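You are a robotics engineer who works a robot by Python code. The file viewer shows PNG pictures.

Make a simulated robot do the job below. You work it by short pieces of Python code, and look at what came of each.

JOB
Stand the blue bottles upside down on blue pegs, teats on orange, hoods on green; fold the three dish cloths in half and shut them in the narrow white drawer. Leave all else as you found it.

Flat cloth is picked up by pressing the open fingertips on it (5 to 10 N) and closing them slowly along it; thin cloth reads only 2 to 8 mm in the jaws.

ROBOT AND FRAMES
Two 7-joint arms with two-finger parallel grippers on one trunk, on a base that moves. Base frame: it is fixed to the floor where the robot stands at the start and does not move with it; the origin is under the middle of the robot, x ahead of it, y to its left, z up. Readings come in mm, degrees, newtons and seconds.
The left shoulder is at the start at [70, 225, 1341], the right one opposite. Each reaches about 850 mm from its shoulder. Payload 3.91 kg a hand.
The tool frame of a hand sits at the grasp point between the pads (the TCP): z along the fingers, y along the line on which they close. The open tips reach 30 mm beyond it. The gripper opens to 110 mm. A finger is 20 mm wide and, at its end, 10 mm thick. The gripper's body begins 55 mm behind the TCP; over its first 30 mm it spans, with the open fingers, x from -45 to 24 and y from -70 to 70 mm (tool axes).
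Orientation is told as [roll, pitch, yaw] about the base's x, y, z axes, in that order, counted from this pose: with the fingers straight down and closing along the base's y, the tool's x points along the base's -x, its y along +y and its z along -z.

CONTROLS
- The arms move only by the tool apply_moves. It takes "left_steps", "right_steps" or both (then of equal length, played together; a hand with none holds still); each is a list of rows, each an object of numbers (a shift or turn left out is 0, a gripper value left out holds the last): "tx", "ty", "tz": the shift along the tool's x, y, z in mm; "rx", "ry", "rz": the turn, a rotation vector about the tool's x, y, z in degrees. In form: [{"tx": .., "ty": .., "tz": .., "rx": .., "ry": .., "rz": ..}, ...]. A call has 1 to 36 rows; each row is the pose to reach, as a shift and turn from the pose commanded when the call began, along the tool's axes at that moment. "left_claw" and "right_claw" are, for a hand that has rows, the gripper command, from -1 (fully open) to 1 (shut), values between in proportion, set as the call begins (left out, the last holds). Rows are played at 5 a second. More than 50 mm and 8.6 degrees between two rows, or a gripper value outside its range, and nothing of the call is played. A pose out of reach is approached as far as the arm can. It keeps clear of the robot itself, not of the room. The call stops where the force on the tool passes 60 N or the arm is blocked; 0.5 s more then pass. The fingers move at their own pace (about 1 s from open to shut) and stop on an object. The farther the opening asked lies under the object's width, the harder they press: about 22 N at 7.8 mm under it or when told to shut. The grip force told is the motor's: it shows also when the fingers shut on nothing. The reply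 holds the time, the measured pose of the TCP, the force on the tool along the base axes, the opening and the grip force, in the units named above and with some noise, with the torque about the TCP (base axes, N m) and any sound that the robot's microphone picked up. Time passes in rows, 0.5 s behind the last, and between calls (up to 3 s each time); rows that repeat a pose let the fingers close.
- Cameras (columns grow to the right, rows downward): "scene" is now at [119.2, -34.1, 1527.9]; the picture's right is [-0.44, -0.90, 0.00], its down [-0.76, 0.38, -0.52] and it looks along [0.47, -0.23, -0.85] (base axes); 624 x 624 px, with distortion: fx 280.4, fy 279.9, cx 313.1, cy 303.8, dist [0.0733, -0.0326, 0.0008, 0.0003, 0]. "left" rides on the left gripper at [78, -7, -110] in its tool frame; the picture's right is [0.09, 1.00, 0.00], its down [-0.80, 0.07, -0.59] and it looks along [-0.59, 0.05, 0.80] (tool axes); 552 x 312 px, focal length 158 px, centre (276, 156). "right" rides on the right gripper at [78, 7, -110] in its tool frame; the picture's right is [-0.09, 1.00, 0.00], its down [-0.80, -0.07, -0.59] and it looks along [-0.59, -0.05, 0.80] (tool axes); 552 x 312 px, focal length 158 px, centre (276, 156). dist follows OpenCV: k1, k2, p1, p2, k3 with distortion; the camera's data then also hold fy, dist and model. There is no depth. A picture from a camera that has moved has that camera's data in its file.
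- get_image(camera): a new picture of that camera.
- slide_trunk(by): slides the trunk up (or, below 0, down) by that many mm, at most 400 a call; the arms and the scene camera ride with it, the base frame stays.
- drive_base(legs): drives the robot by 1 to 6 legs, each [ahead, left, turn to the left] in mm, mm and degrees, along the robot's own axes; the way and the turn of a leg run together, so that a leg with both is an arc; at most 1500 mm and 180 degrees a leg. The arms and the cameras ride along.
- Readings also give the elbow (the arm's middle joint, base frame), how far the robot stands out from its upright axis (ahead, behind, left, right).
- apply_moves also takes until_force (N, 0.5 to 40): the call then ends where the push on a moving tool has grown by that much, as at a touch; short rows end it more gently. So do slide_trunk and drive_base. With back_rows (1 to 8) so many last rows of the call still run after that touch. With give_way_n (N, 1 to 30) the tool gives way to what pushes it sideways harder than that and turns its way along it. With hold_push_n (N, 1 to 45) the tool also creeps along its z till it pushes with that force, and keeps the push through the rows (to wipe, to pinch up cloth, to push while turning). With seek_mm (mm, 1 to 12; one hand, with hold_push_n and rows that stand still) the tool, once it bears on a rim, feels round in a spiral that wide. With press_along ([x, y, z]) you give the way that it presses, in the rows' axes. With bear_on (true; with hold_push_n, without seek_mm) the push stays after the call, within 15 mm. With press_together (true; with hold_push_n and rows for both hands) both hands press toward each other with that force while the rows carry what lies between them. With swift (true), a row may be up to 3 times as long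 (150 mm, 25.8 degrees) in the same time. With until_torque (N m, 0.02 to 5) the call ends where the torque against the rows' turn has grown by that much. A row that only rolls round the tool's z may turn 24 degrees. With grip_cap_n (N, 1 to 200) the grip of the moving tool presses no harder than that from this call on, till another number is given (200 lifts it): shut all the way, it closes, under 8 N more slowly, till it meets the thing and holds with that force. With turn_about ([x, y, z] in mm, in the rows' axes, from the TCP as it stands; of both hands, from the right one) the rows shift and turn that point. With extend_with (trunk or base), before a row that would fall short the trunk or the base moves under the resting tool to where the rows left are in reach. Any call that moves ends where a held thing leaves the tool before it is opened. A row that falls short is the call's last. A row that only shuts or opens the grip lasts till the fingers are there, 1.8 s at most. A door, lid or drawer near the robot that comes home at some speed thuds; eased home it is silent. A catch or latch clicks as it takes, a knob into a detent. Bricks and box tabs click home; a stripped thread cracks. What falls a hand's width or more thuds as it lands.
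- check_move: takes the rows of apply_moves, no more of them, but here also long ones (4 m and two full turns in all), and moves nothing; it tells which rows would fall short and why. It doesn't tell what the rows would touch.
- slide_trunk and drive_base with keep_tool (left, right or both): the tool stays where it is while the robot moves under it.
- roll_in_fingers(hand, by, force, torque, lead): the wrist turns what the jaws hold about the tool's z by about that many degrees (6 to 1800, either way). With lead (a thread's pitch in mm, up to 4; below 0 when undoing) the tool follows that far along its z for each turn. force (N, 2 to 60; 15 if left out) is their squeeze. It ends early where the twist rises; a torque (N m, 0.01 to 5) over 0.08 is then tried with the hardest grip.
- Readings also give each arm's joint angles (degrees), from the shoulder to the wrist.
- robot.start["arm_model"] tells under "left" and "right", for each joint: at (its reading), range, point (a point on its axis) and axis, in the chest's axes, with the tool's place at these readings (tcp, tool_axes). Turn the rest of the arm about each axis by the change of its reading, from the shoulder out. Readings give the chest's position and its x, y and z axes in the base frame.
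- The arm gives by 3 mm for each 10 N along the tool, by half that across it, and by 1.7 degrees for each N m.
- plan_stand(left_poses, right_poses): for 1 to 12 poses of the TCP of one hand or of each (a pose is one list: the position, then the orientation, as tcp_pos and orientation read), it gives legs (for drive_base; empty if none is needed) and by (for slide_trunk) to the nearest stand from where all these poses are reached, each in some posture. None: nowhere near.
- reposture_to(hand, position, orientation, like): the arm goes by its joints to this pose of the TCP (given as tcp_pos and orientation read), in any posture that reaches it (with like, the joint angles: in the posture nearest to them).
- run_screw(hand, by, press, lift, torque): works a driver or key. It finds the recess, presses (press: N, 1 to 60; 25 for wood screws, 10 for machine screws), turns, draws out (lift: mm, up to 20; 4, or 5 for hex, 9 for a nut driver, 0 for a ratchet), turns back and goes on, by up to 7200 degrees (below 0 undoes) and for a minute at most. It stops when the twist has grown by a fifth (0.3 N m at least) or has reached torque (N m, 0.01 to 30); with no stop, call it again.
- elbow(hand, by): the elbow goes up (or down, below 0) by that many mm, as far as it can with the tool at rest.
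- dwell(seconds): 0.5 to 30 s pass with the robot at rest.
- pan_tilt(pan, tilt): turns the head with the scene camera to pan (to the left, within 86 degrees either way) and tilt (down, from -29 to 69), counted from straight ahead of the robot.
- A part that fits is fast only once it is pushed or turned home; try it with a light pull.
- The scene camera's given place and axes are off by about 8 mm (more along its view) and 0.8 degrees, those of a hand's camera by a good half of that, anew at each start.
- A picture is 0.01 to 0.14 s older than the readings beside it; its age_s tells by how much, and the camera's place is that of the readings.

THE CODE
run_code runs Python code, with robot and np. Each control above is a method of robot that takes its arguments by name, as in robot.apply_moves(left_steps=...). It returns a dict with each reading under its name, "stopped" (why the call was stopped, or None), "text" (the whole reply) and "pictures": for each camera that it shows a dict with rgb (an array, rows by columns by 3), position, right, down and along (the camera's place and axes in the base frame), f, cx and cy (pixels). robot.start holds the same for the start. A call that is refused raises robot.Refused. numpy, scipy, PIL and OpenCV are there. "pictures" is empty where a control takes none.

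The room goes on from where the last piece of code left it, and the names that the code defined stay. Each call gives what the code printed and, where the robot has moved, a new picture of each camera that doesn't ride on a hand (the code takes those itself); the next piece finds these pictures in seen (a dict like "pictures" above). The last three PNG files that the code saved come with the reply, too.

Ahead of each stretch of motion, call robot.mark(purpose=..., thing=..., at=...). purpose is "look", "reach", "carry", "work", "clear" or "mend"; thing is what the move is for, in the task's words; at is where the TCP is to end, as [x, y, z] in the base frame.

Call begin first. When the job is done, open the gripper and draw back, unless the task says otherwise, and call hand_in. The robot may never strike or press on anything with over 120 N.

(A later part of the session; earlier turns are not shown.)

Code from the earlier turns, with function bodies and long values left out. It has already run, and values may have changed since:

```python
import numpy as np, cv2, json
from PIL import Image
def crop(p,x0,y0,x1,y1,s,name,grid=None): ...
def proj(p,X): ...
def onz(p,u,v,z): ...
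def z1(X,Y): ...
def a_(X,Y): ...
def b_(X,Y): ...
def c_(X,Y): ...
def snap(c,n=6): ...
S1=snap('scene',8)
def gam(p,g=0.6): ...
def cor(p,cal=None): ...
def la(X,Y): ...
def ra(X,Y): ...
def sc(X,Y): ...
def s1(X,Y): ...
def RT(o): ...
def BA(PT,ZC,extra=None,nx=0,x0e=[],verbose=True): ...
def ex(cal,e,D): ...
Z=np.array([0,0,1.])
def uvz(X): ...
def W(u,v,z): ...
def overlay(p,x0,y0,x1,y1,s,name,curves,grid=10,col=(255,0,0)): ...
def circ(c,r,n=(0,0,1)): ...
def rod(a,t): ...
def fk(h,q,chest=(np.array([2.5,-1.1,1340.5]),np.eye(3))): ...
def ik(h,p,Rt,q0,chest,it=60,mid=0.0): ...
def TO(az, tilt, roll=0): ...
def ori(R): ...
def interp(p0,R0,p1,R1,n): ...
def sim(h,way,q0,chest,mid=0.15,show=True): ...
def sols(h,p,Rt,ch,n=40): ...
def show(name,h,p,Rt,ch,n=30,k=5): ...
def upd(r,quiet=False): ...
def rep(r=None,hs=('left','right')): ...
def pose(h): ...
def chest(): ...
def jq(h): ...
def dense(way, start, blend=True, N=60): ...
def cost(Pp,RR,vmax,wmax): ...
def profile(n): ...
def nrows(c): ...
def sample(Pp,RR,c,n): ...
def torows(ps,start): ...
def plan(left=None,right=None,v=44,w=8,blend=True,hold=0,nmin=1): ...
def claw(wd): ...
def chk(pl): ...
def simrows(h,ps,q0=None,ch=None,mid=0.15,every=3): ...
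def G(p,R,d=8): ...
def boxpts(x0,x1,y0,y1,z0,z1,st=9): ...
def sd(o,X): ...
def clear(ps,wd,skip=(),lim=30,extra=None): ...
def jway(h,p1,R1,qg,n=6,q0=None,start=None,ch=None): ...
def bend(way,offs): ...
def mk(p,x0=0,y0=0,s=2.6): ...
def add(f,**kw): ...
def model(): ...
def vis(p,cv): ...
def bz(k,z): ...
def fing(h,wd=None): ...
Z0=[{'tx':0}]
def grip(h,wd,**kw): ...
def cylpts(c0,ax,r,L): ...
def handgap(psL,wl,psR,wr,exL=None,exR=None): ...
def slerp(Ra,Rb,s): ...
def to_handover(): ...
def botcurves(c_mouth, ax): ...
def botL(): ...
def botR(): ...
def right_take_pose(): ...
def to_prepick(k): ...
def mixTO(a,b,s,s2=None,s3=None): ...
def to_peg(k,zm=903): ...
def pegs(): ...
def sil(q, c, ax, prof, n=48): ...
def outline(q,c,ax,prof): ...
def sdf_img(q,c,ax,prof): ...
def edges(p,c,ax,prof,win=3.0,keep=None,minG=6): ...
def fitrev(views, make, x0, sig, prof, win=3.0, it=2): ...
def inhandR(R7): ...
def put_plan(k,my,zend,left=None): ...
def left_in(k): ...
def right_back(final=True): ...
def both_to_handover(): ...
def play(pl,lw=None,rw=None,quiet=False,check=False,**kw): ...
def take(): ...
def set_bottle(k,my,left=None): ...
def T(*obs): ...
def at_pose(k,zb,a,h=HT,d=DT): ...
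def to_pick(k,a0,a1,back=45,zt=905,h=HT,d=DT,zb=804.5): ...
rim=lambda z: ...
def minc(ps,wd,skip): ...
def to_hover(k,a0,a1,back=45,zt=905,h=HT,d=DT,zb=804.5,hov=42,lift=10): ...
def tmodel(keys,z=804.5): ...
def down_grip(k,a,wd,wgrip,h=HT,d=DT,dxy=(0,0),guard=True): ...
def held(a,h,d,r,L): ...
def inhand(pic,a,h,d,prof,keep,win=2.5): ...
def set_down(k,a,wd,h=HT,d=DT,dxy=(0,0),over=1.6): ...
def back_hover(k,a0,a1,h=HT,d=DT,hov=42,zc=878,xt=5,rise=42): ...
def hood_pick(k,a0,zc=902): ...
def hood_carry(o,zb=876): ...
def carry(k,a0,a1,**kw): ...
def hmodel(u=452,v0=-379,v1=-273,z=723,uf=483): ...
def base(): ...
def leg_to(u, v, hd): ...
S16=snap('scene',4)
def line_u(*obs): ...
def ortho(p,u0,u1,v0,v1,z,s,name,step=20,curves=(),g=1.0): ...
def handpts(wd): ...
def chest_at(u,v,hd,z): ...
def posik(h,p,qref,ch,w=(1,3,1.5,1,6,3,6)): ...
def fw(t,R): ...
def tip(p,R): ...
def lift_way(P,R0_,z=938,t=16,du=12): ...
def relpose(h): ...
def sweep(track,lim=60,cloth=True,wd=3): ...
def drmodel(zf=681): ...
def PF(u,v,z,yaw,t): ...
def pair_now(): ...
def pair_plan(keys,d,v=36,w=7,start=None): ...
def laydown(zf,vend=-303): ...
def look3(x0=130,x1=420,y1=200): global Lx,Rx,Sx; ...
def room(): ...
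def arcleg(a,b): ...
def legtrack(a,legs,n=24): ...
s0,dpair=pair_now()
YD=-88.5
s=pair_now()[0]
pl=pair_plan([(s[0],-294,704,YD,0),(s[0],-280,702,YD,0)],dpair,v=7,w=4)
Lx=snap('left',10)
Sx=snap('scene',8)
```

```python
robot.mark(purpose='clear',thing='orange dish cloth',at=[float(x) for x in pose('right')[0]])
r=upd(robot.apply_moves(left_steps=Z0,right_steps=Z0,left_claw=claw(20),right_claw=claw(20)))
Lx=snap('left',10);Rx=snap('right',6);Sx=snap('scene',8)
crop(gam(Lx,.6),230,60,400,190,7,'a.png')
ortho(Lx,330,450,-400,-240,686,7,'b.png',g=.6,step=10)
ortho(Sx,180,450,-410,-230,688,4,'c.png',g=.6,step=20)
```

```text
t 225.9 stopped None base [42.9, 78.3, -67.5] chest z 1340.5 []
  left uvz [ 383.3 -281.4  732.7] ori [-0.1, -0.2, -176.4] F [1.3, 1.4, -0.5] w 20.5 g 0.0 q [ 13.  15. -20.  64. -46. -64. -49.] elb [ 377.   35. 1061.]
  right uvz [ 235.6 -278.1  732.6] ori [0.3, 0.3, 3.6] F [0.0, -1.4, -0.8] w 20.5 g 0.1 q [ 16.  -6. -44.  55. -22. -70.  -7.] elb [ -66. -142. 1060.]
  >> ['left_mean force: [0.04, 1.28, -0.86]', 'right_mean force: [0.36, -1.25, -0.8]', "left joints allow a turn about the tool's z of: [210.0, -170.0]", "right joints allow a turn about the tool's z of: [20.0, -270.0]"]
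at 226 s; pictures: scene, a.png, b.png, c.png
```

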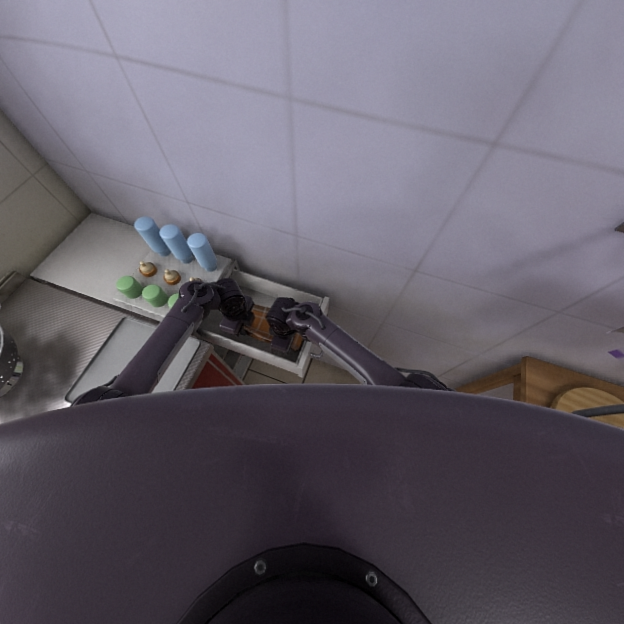

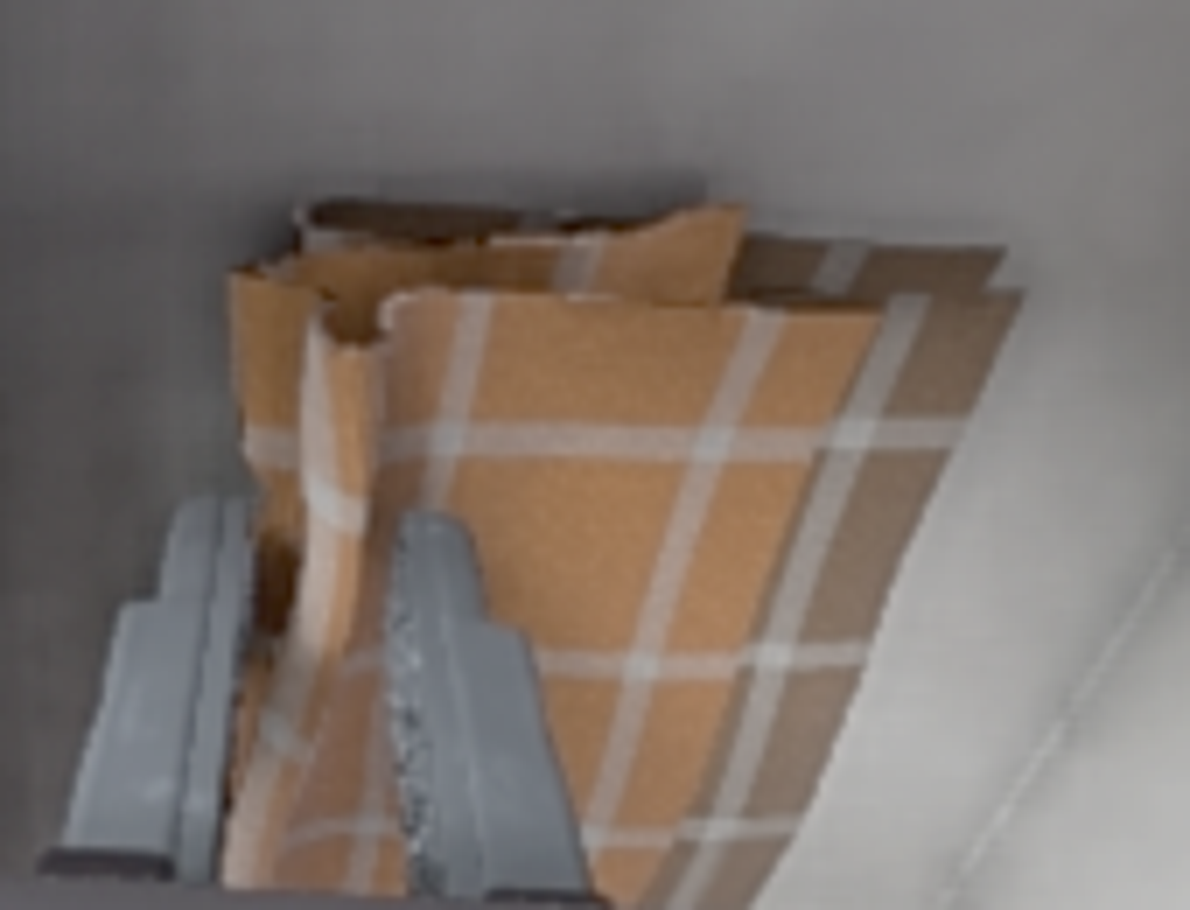

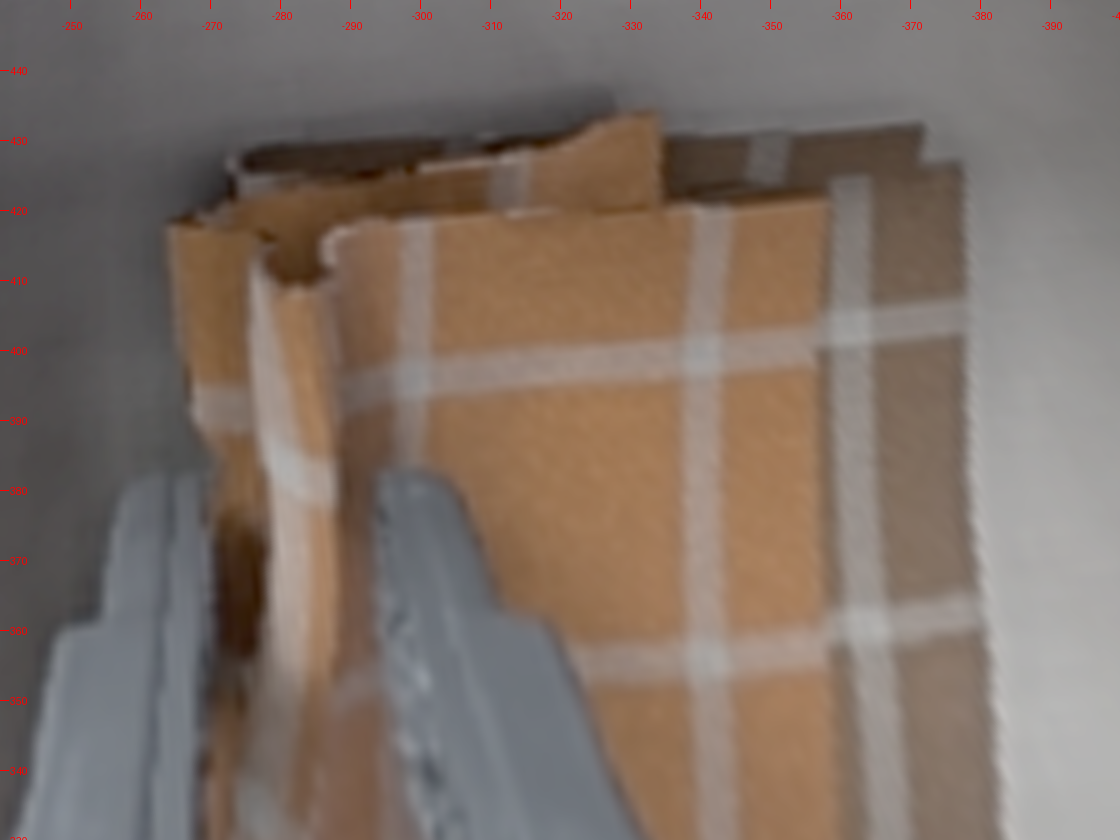

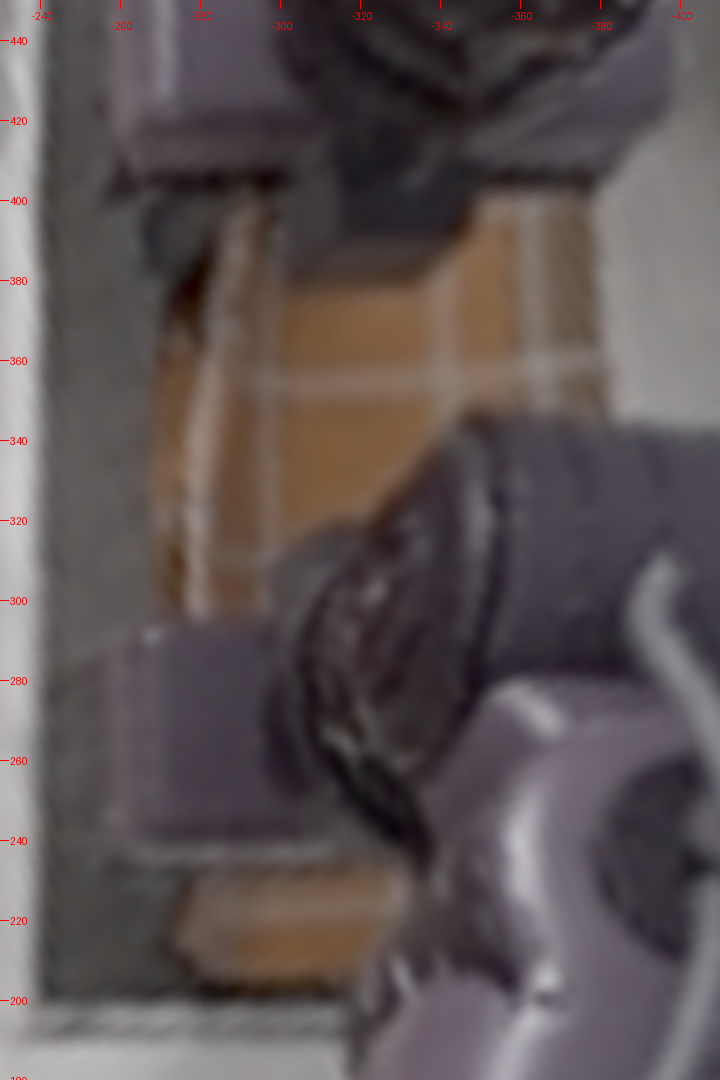

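```python
Rx=snap('right',12); Lx=snap('left',12)
crop(gam(Rx,.6),215,105,335,200,9,'a.png'); crop(gam(Lx,.6),240,85,320,195,9,'b.png'); crop(gam(Sx,.6),220,295,315,360,11,'c.png')
```

```text
at 226 s; pictures: a.png, b.png, c.png
```

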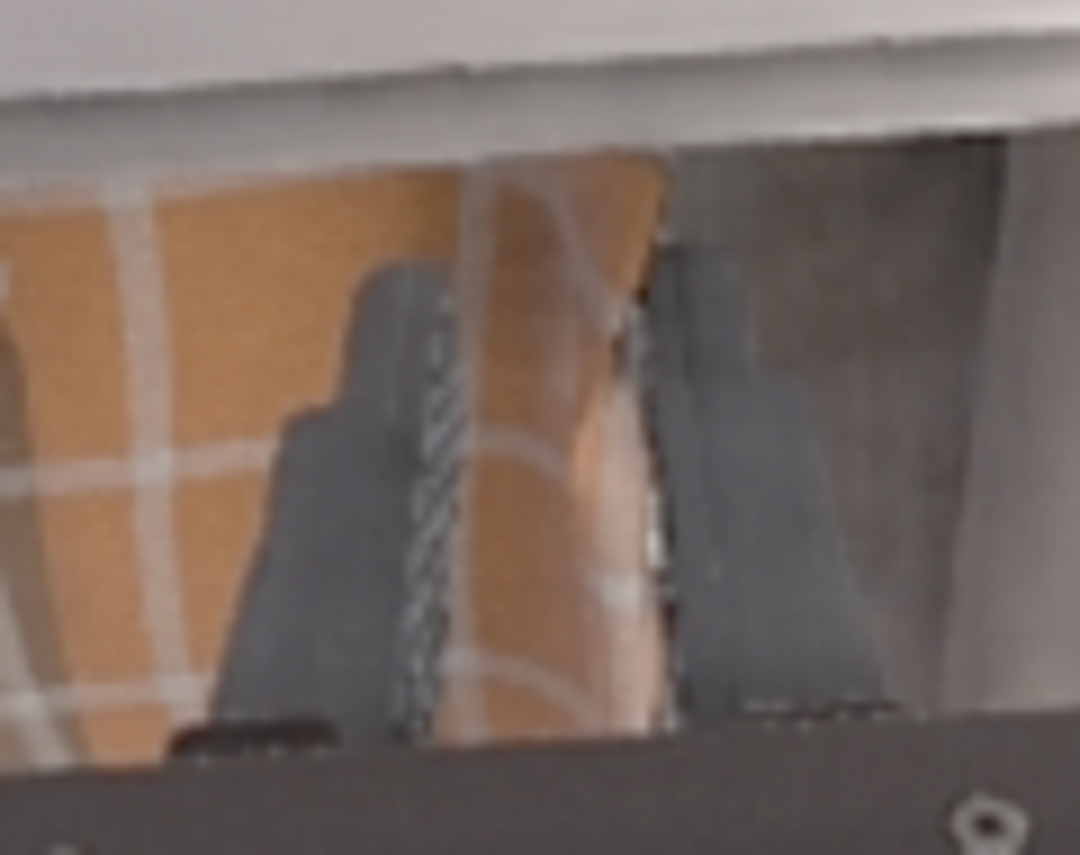

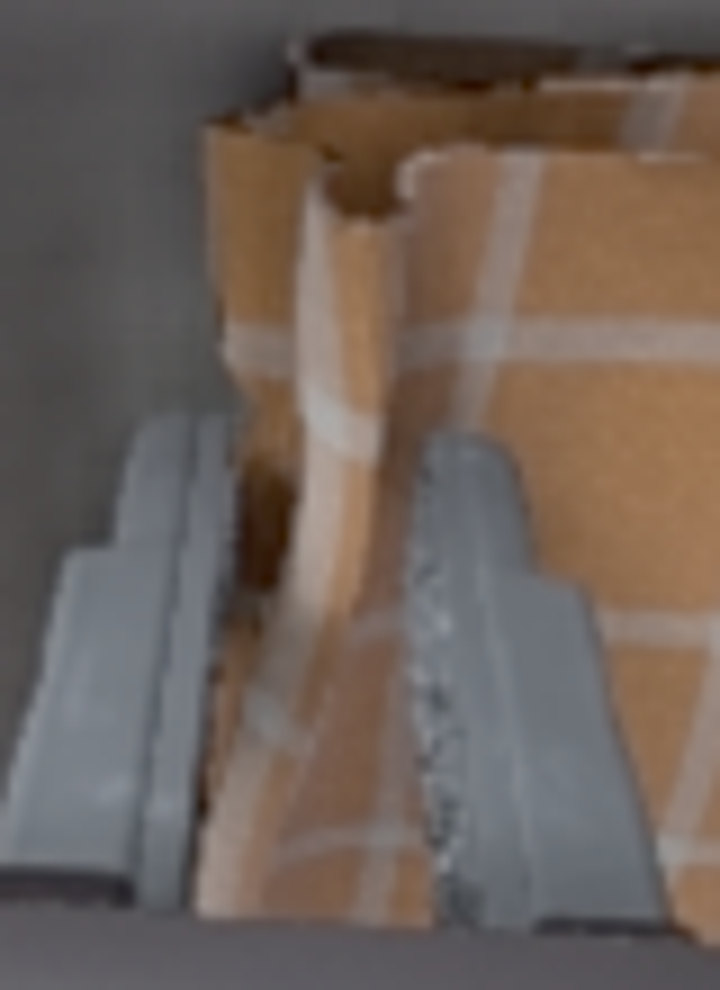

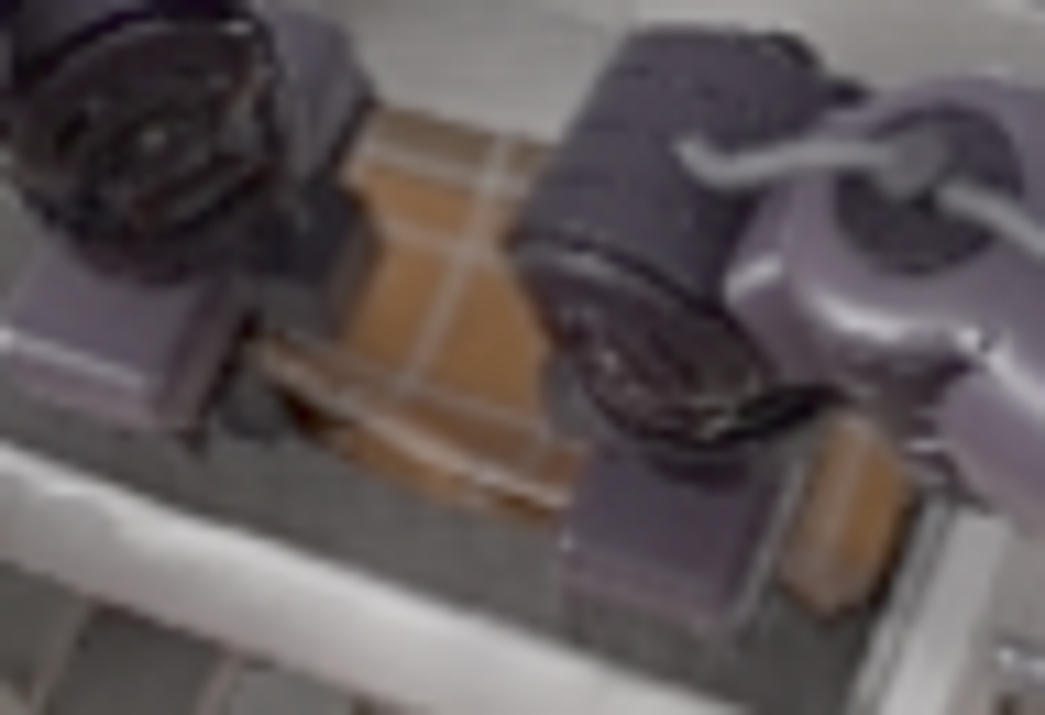

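```python
s=pair_now()[0]
robot.mark(purpose='mend',thing='orange dish cloth',at=[float(x) for x in W(236,-385,822)])
r=upd(robot.apply_moves(left_steps=Z0,right_steps=Z0,left_claw=1,right_claw=1))
print(r['left_width'],r['right_width'])
if min(r['left_width'],r['right_width'])>1.2:
    pl=pair_plan([(310,-298,740,YD,4),(310,-335,778,YD,11),(310,-394,796,YD,18)],dpair,v=20,w=4)
    print(len(pl['left'])); clear(pl['left'],3,lim=40); clear(pl['right'],3,lim=40)
    r=play(pl,check=True); print(pair_now())
Lx=snap('left',8);Rx=snap('right',8);Sx=snap('scene',6)
crop(gam(Lx,.6),160,50,330,190,7,'a.png'); crop(gam(Rx,.6),230,70,400,190,7,'b.png'); crop(gam(Sx,.6),220,270,325,360,10,'c.png')
```

```text
t 227.1 stopped None base [42.9, 78.3, -67.5] chest z 1340.5 []
  left uvz [ 383.4 -281.3  733. ] ori [0.3, -0.1, -176.4] F [-0.1, 1.6, 1.0] w 2.3 g 22.0 q [ 13.  15. -20.  65. -46. -64. -49.] elb [ 378.   37. 1061.]
  right uvz [ 235.9 -278.9  732.1] ori [0.3, 0.3, 3.6] F [1.0, -1.1, -0.4] w 2.3 g 21.6 q [ 17.  -6. -44.  55. -22. -70.  -7.] elb [ -65. -142. 1060.]
  >> ['left_mean force: [0.26, 1.55, 0.64]', 'right_mean force: [0.64, -1.08, -0.59]', "left joints allow a turn about the tool's z of: [210.0, -170.0]", "right joints allow a turn about the tool's z of: [20.0, -270.0]"]
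2.3 2.3
10
clearance {'counter': (33, 0), 'cab': (37, 0), 'gr1': (17, 0), 'trayrimR': (38, 0), 'tor1': (25, 0), 'tnor1': (36, 1), 'rack': (26, 0), 'drL': (20, 0), 'drB': (29, 0), 'wall': (24, 9), 'blue1': (23, 9), 'drR': (33, 9)}
clearance {'drL': (20, 0), 'drF': (27, 0), 'drB': (29, 0), 'wall': (27, 9), 'drR': (33, 9)}
t 229.5 stopped None base [42.9, 78.3, -67.5] chest z 1340.2 []
  left uvz [ 383.6 -386.6  824.3] ori [17.7, 0.1, -175.8] F [0.3, 2.0, -0.8] w 2.3 g 22.2 q [ 17.  15. -20.  74. -41. -60. -49.] elb [ 384.   14. 1068.]
  right uvz [ 235.3 -383.9  823.4] ori [-18.1, -0.4, 4.1] F [1.5, -1.4, 1.4] w 2.3 g 22.1 q [ 25.   4. -52.  70. -18. -75.  -4.] elb [ -98. -195. 1072.]
  >> ["left joints allow a turn about the tool's z of: [220.0, -120.0]", "right joints allow a turn about the tool's z of: [110.0, -280.0]"]
(array([ 309.8, -394.5,  795.3,  -88.3,   17.9]), array([  6.7, 148.1,   0.8]))
at 230 s; pictures: scene, a.png, b.png, c.png
```

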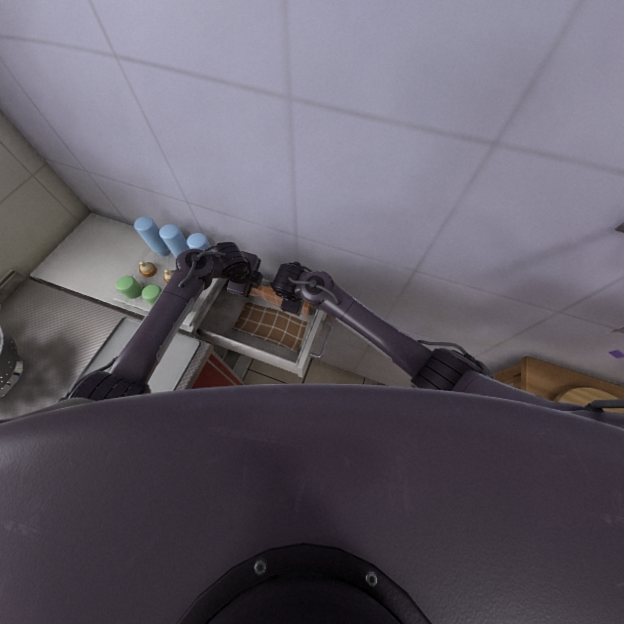

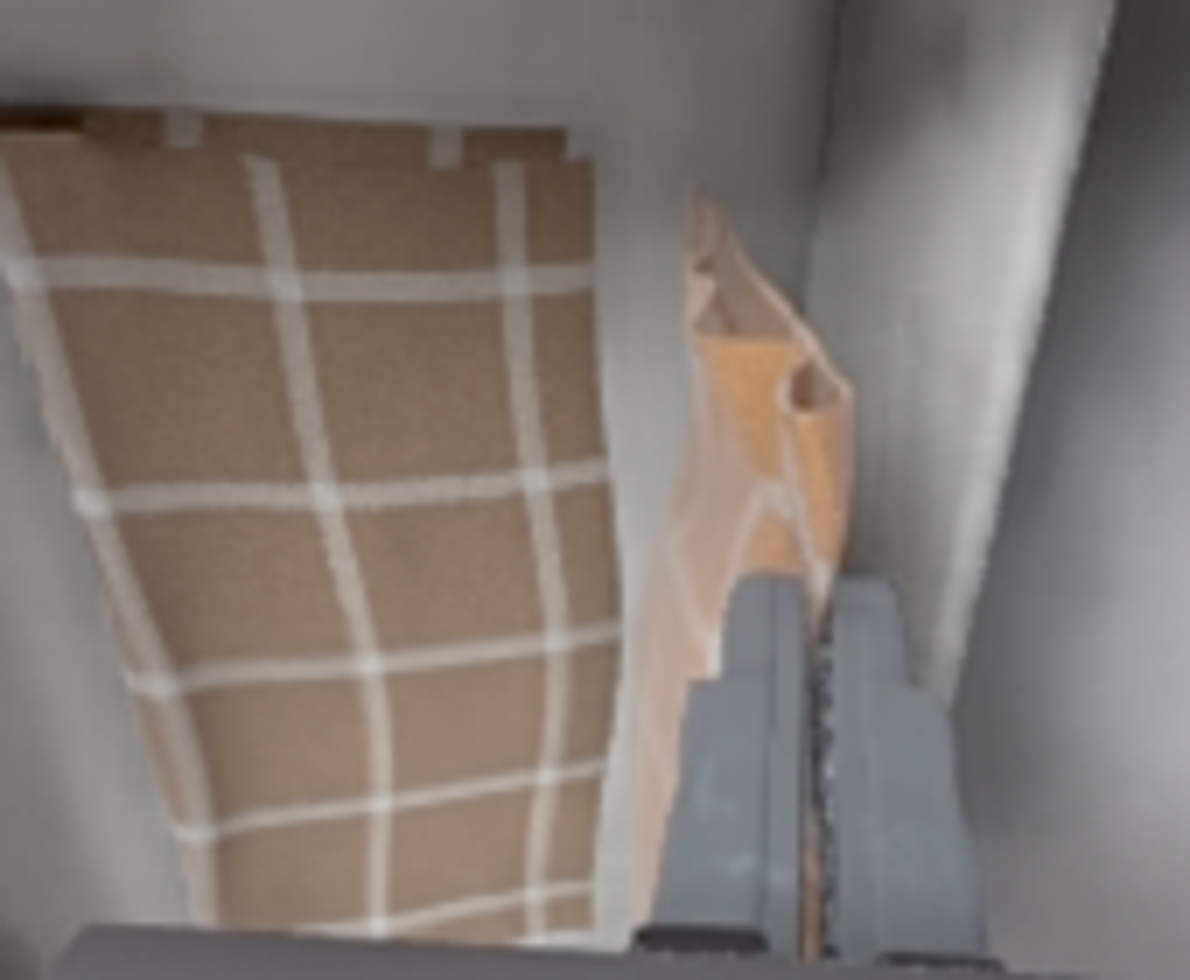

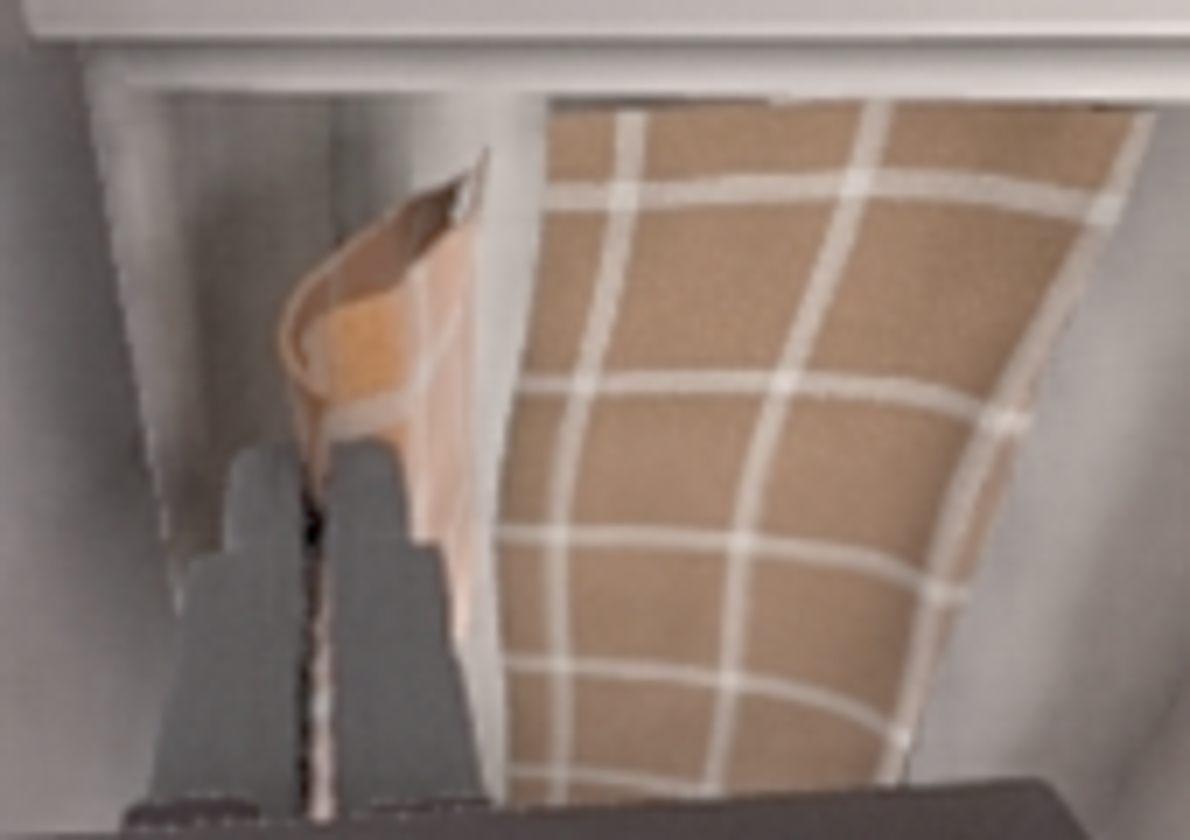

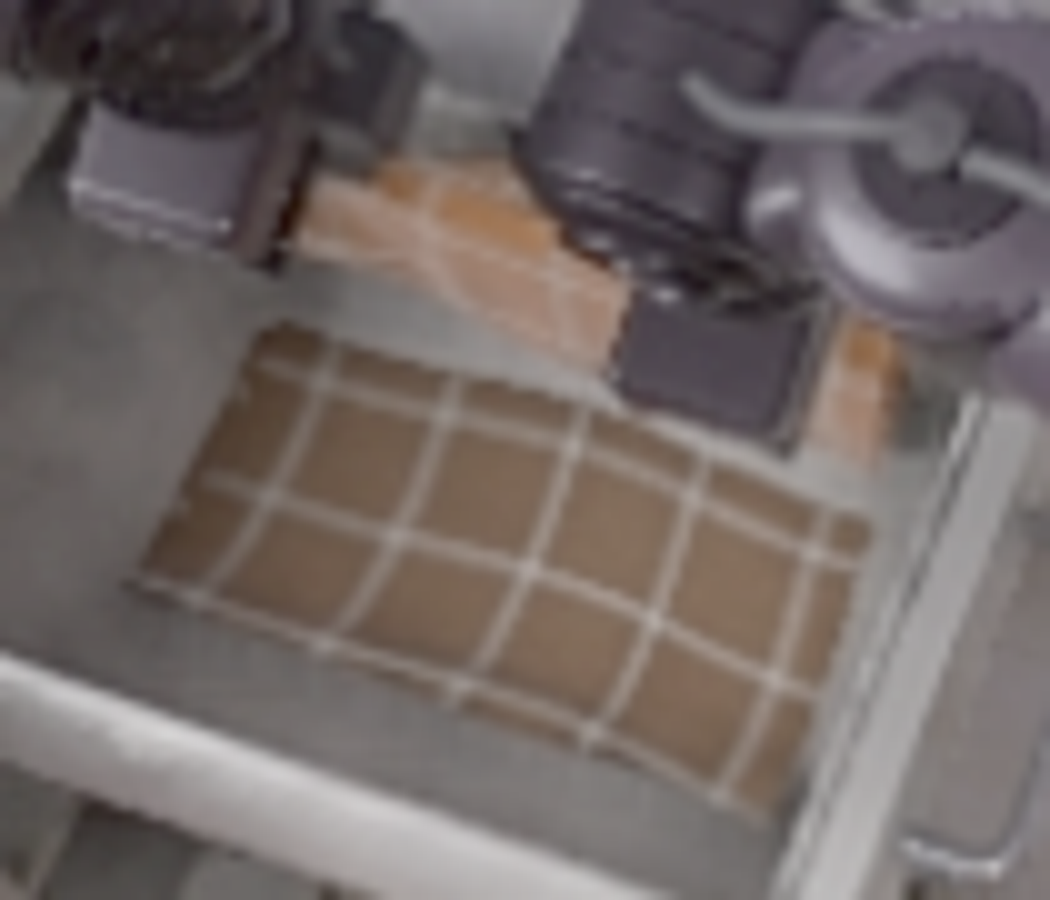

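```python
pl=pair_plan([(310,-397,772,YD,18),(310,-385,761,YD,16),(310,-355,748,YD,11),(310,-322,728,YD,5),(310,-293,702,YD,0)],dpair,v=12,w=4)
print(len(pl['left'])); clear(pl['left'],3,lim=40); clear(pl['right'],3,lim=40)
robot.mark(purpose='mend',thing='orange dish cloth',at=[float(x) for x in pl['right'][-1][0]])
r=play(pl,check=True); print(pair_now())
def look4():
    global Lx,Rx,Sx
    Lx=snap('left',8);Rx=snap('right',6);Sx=snap('scene',8)
    i1=crop(gam(Lx,.6),230,60,400,190,5,'a.png'); i2=crop(gam(Rx,.6),170,100,340,195,5,'b.png')
    i1=Image.open('a.png'); i2=Image.open('b.png'); im=Image.new('RGB',(i1.width,i1.height+i2.height)); im.paste(i1,(0,0)); im.paste(i2,(0,i1.height)); im.save('a.png')
    ortho(Lx,330,450,-410,-240,688,6,'b.png',g=.6,step=10)
    ortho(Sx,180,450,-410,-230,690,4,'c.png',g=.6,step=20)
look4()
```

```text
15
clearance {'wall': (21, 1), 'blue1': (21, 2), 'drR': (18, 2), 'gr1': (21, 14), 'tnor1': (33, 11), 'tor1': (19, 14), 'rack': (19, 14), 'drL': (13, 14), 'drB': (21, 14), 'cab': (29, 14)}
clearance {'wall': (24, 1), 'drR': (20, 2), 'drF': (24, 14), 'drL': (13, 14), 'drB': (21, 14)}
t 234.3 stopped None base [42.9, 78.3, -67.5] chest z 1340.2 []
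  left uvz [ 384.1 -294.5  732.7] ori [0.2, 0.2, -175.9] F [0.0, 1.2, 0.9] w 2.3 g 21.7 q [ 15.  14. -20.  62. -44. -64. -50.] elb [ 374.   24. 1062.]
  right uvz [ 235.7 -291.   731.6] ori [-0.1, 0.5, 4.2] F [0.6, -1.6, -1.0] w 2.3 g 21.5 q [ 18.  -6. -44.  53. -23. -69.  -6.] elb [ -62. -150. 1063.]
  >> ["left joints allow a turn about the tool's z of: [210.0, -160.0]", "right joints allow a turn about the tool's z of: [20.0, -270.0]"]
(array([ 309.8, -292.8,  702.2,  -88.4,    0.2]), array([  7.9, 148.6,   1.1]))
at 234 s; pictures: scene, a.png, b.png, c.png
```

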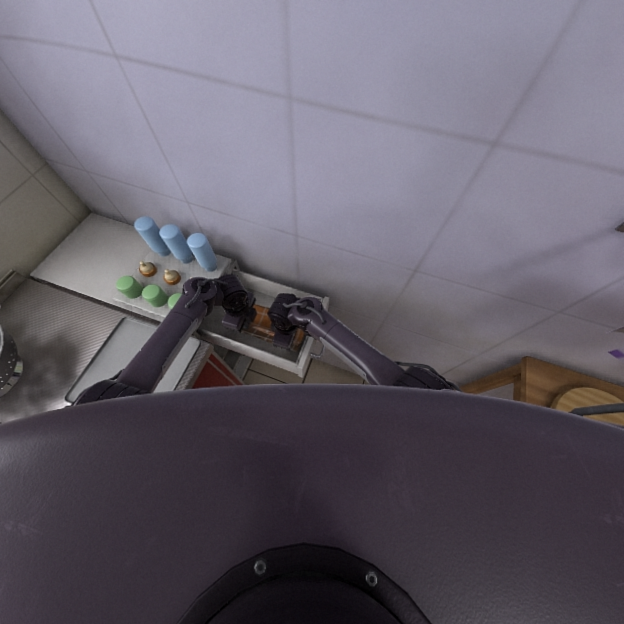

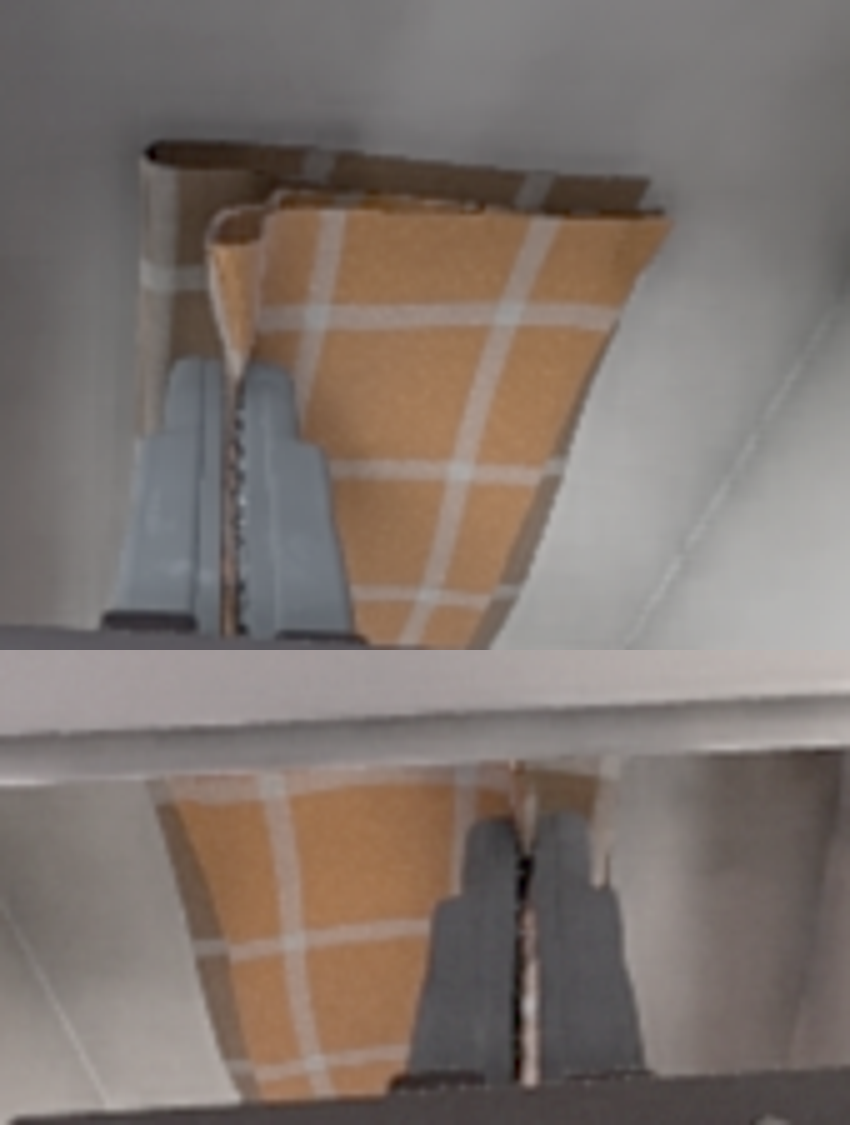

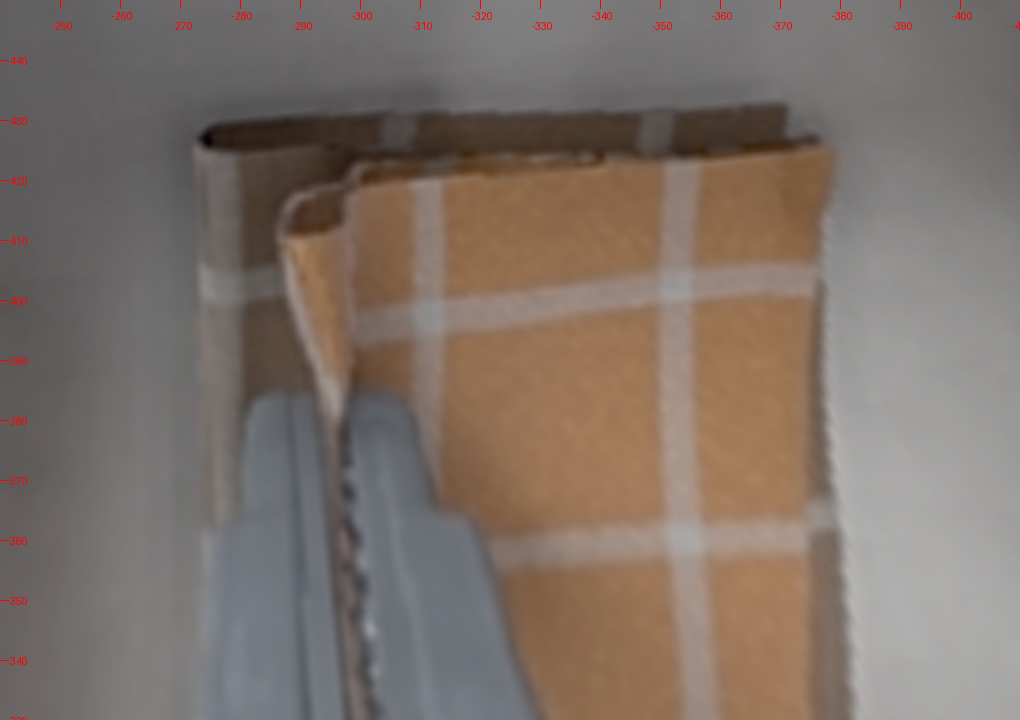

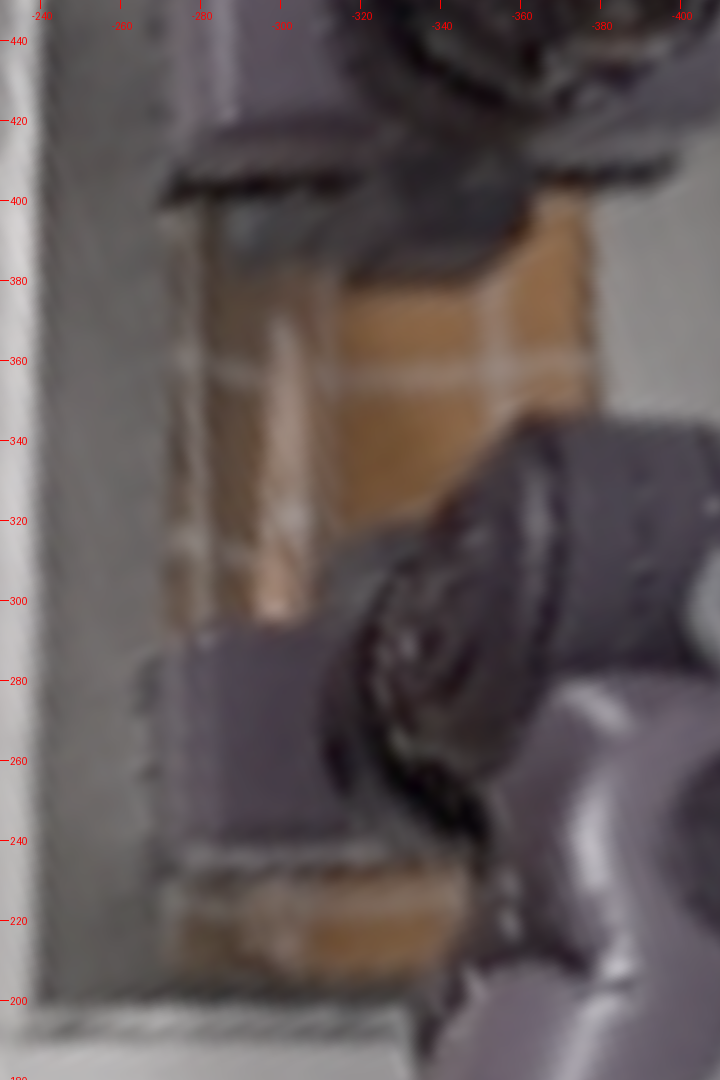

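```python
def rise():
    s=pair_now()[0]; u,v,z=s[:3]; rm=room(); hd=np.radians(rm[2]); c=rm[:2]+458*np.array([np.cos(hd),np.sin(hd)])
    p=pair_plan([(u,v+3,z+14,YD,0),(u-2,v+3,z+70,YD,1),(u-25,-312,830,YD+5,4),(c[0],c[1]+4,885,rm[2],8)],np.array([5,147,0.]),v=30)
    for h in p: p[h]=[pose(h)]*2+p[h]
    return p
pl=rise(); print(len(pl['left'])); clear(pl['left'],60,lim=40); clear(pl['right'],60,lim=40)
robot.mark(purpose='clear',thing='orange dish cloth',at=[float(x) for x in pl['right'][-1][0]])
r=play(pl,lw=60,rw=60,check=True)
Lx=snap('left',6);Rx=snap('right',6);Sx=snap('scene',6)
ortho(gam(Lx,.7),170,480,-440,-210,690,3,'a.png')
ortho(gam(Sx,.7),170,480,-440,-210,690,3,'b.png')
ortho(gam(Rx,.7),170,480,-440,-210,690,3,'c.png')
```

```text
12
clearance {'cab': (30, 0), 'gr1': (19, 2), 'tor1': (19, 0), 'tnor1': (34, 1), 'rack': (20, 0), 'drL': (14, 1), 'drB': (22, 1), 'counter': (40, 2)}
clearance {'drL': (12, 0), 'drF': (24, 0), 'drB': (20, 0), 'wall': (26, 11)}
t 238.6 stopped None base [42.9, 78.3, -67.5] chest z 1340.2 []
  left uvz [ 271.8 -323.9  915. ] ori [7.8, 0.0, -157.7] F [0.8, -0.3, -1.1] w 60.1 g 0.0 q [  6.  -8.  -8.  96. -60. -99. -22.] elb [ 257.   28. 1047.]
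  right uvz [ 130.4 -368.9  914.1] ori [-8.1, -0.3, 22.5] F [0.5, -2.8, 0.1] w 60.1 g 0.1 q [  3.  -5. -12.  99. -49. -98. -30.] elb [-101.  -90. 1043.]
  >> ["left joints allow a turn about the tool's z of: [10.0, 0.0]", "right joints allow a turn about the tool's z of: [10.0, -40.0]"]
at 239 s; pictures: scene, a.png, b.png, c.png
```

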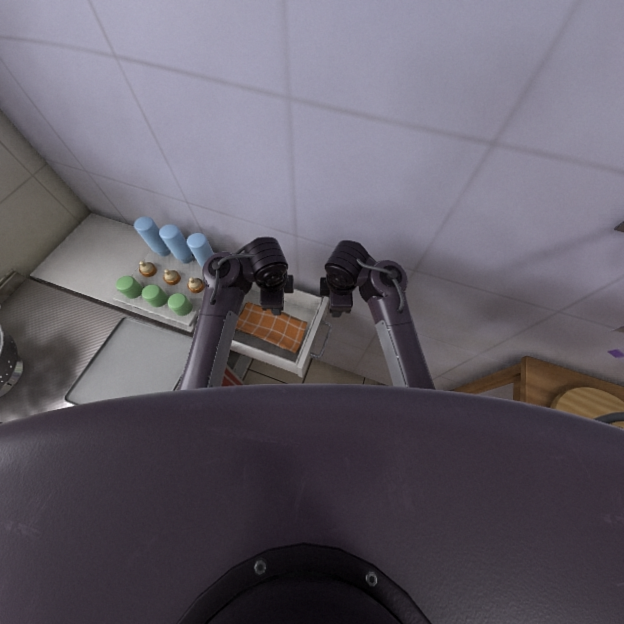

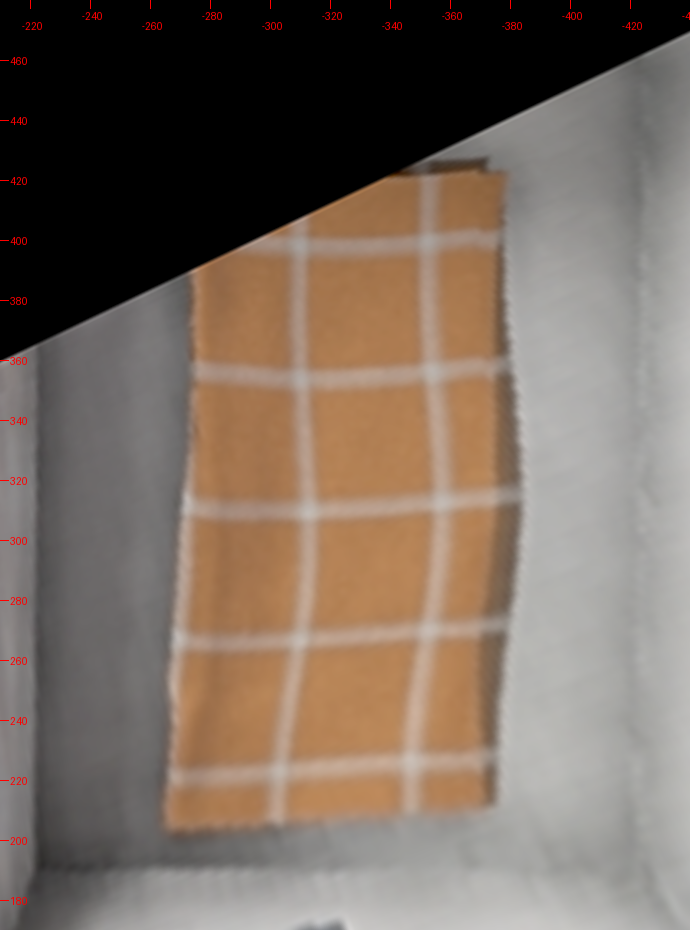

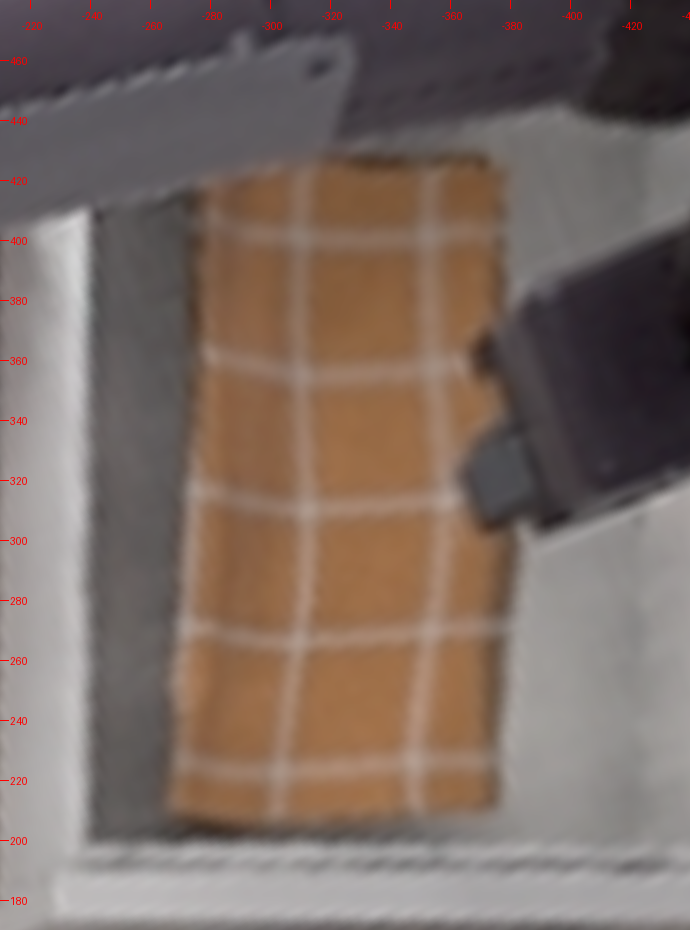

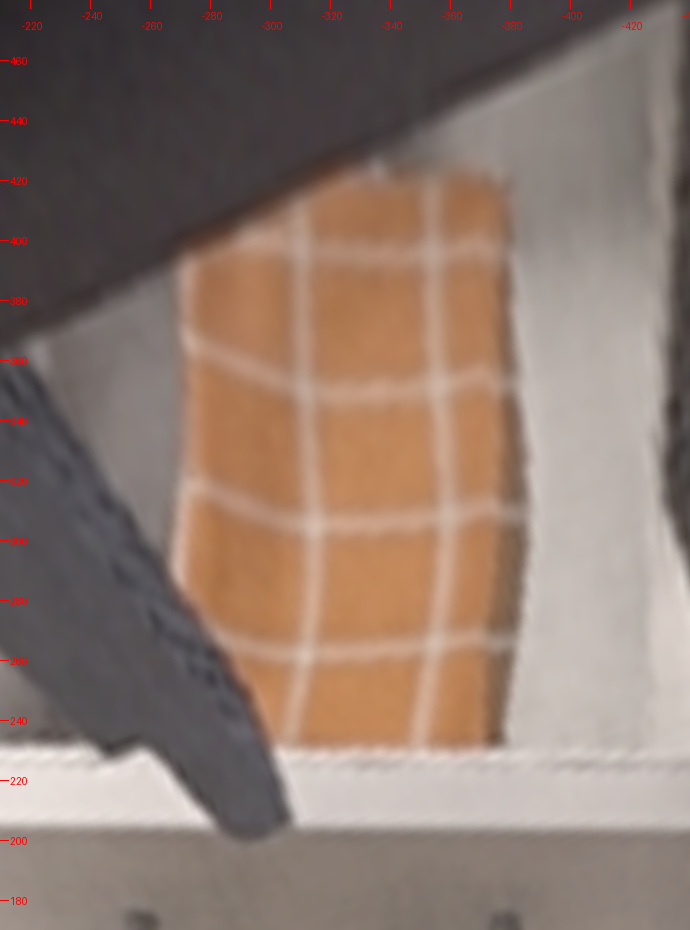

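```python
for k,v in list(globals().items()):
    if isinstance(v,dict) and 'rgb' in v and 'cam' in v:
        q=cor(v); X=W(600,1100,950); px=proj(q,X)
        if (X-q['position'])@q['along']>0 and 0<px[0]<v['rgb'].shape[1] and 0<px[1]<v['rgb'].shape[0]:
            print(k,v['cam'],np.round(uvz(q['position'])),np.round(px))
```

```text
S1 scene [ 125.   28. 1551.] [109. 239.]
S1o scene [ 125.   28. 1551.] [109. 239.]
S16 scene [ 212.  158. 1545.] [ 17. 402.]
S18 scene [ 211.  158. 1544.] [ 14. 403.]
S19 scene [ 210.  157. 1545.] [ 13. 404.]
S21 scene [ 210.  159. 1545.] [ 13. 403.]
S22 scene [ 212.  158. 1544.] [ 17. 402.]
at 239 s; pictures: none, as the robot has not moved
```

```python
def moved(p,b0,b1):
    R0=rod(Z,np.radians(b0[2]));R1=rod(Z,np.radians(b1[2])); M=R1@R0.T; q=dict(p)
    q['position']=M@(p['position']-[b0[0],b0[1],0])+[b1[0],b1[1],0]
    for k in('right','down','along'): q[k]=M@p[k]
    return q
So=moved(Sx,base(),(65.1,669.6,2.1)); print(uvz(So['position']))
def rayline(p,px,zs=np.arange(800,1101,20)):
    return np.array([onz(cor(p),px[0],px[1],z) for z in zs])
cv=[rayline(So,px) for px in[(124,269),(155,288),(75,243)]]
for c in cv: print(np.round([uvz(x) for x in c[::3]]))
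overlay(gam(S1,.7),50,180,190,310,7,'a.png',cv,10)
overlay(gam(S16,.7),0,330,130,470,7,'b.png',cv,10)
for c in cv: print(np.round(proj(cor(S1),c[::3])))
```

```text
[ 217.3  665.  1522.8]
[[ 705. 1212.  800.]
 [ 664. 1166.  860.]
 [ 624. 1121.  920.]
 [ 583. 1076.  980.]
 [ 542. 1030. 1040.]
 [ 501.  985. 1100.]]
[[ 639. 1107.  800.]
 [ 604. 1070.  860.]
 [ 568. 1033.  920.]
 [ 533.  996.  980.]
 [ 498.  960. 1040.]
 [ 462.  923. 1100.]]
[[ 802. 1385.  800.]
 [ 753. 1326.  860.]
 [ 704. 1266.  920.]
 [ 656. 1206.  980.]
 [ 607. 1147. 1040.]
 [ 558. 1087. 1100.]]
[[131. 250.]
 [124. 246.]
 [115. 242.]
 [105. 236.]
 [ 94. 230.]
 [ 80. 222.]]
[[136. 265.]
 [128. 261.]
 [119. 256.]
 [108. 250.]
 [ 95. 242.]
 [ 81. 234.]]
[[123. 230.]
 [116. 226.]
 [108. 222.]
 [ 99. 218.]
 [ 89. 212.]
 [ 76. 206.]]
at 239 s; pictures: a.png, b.png
```

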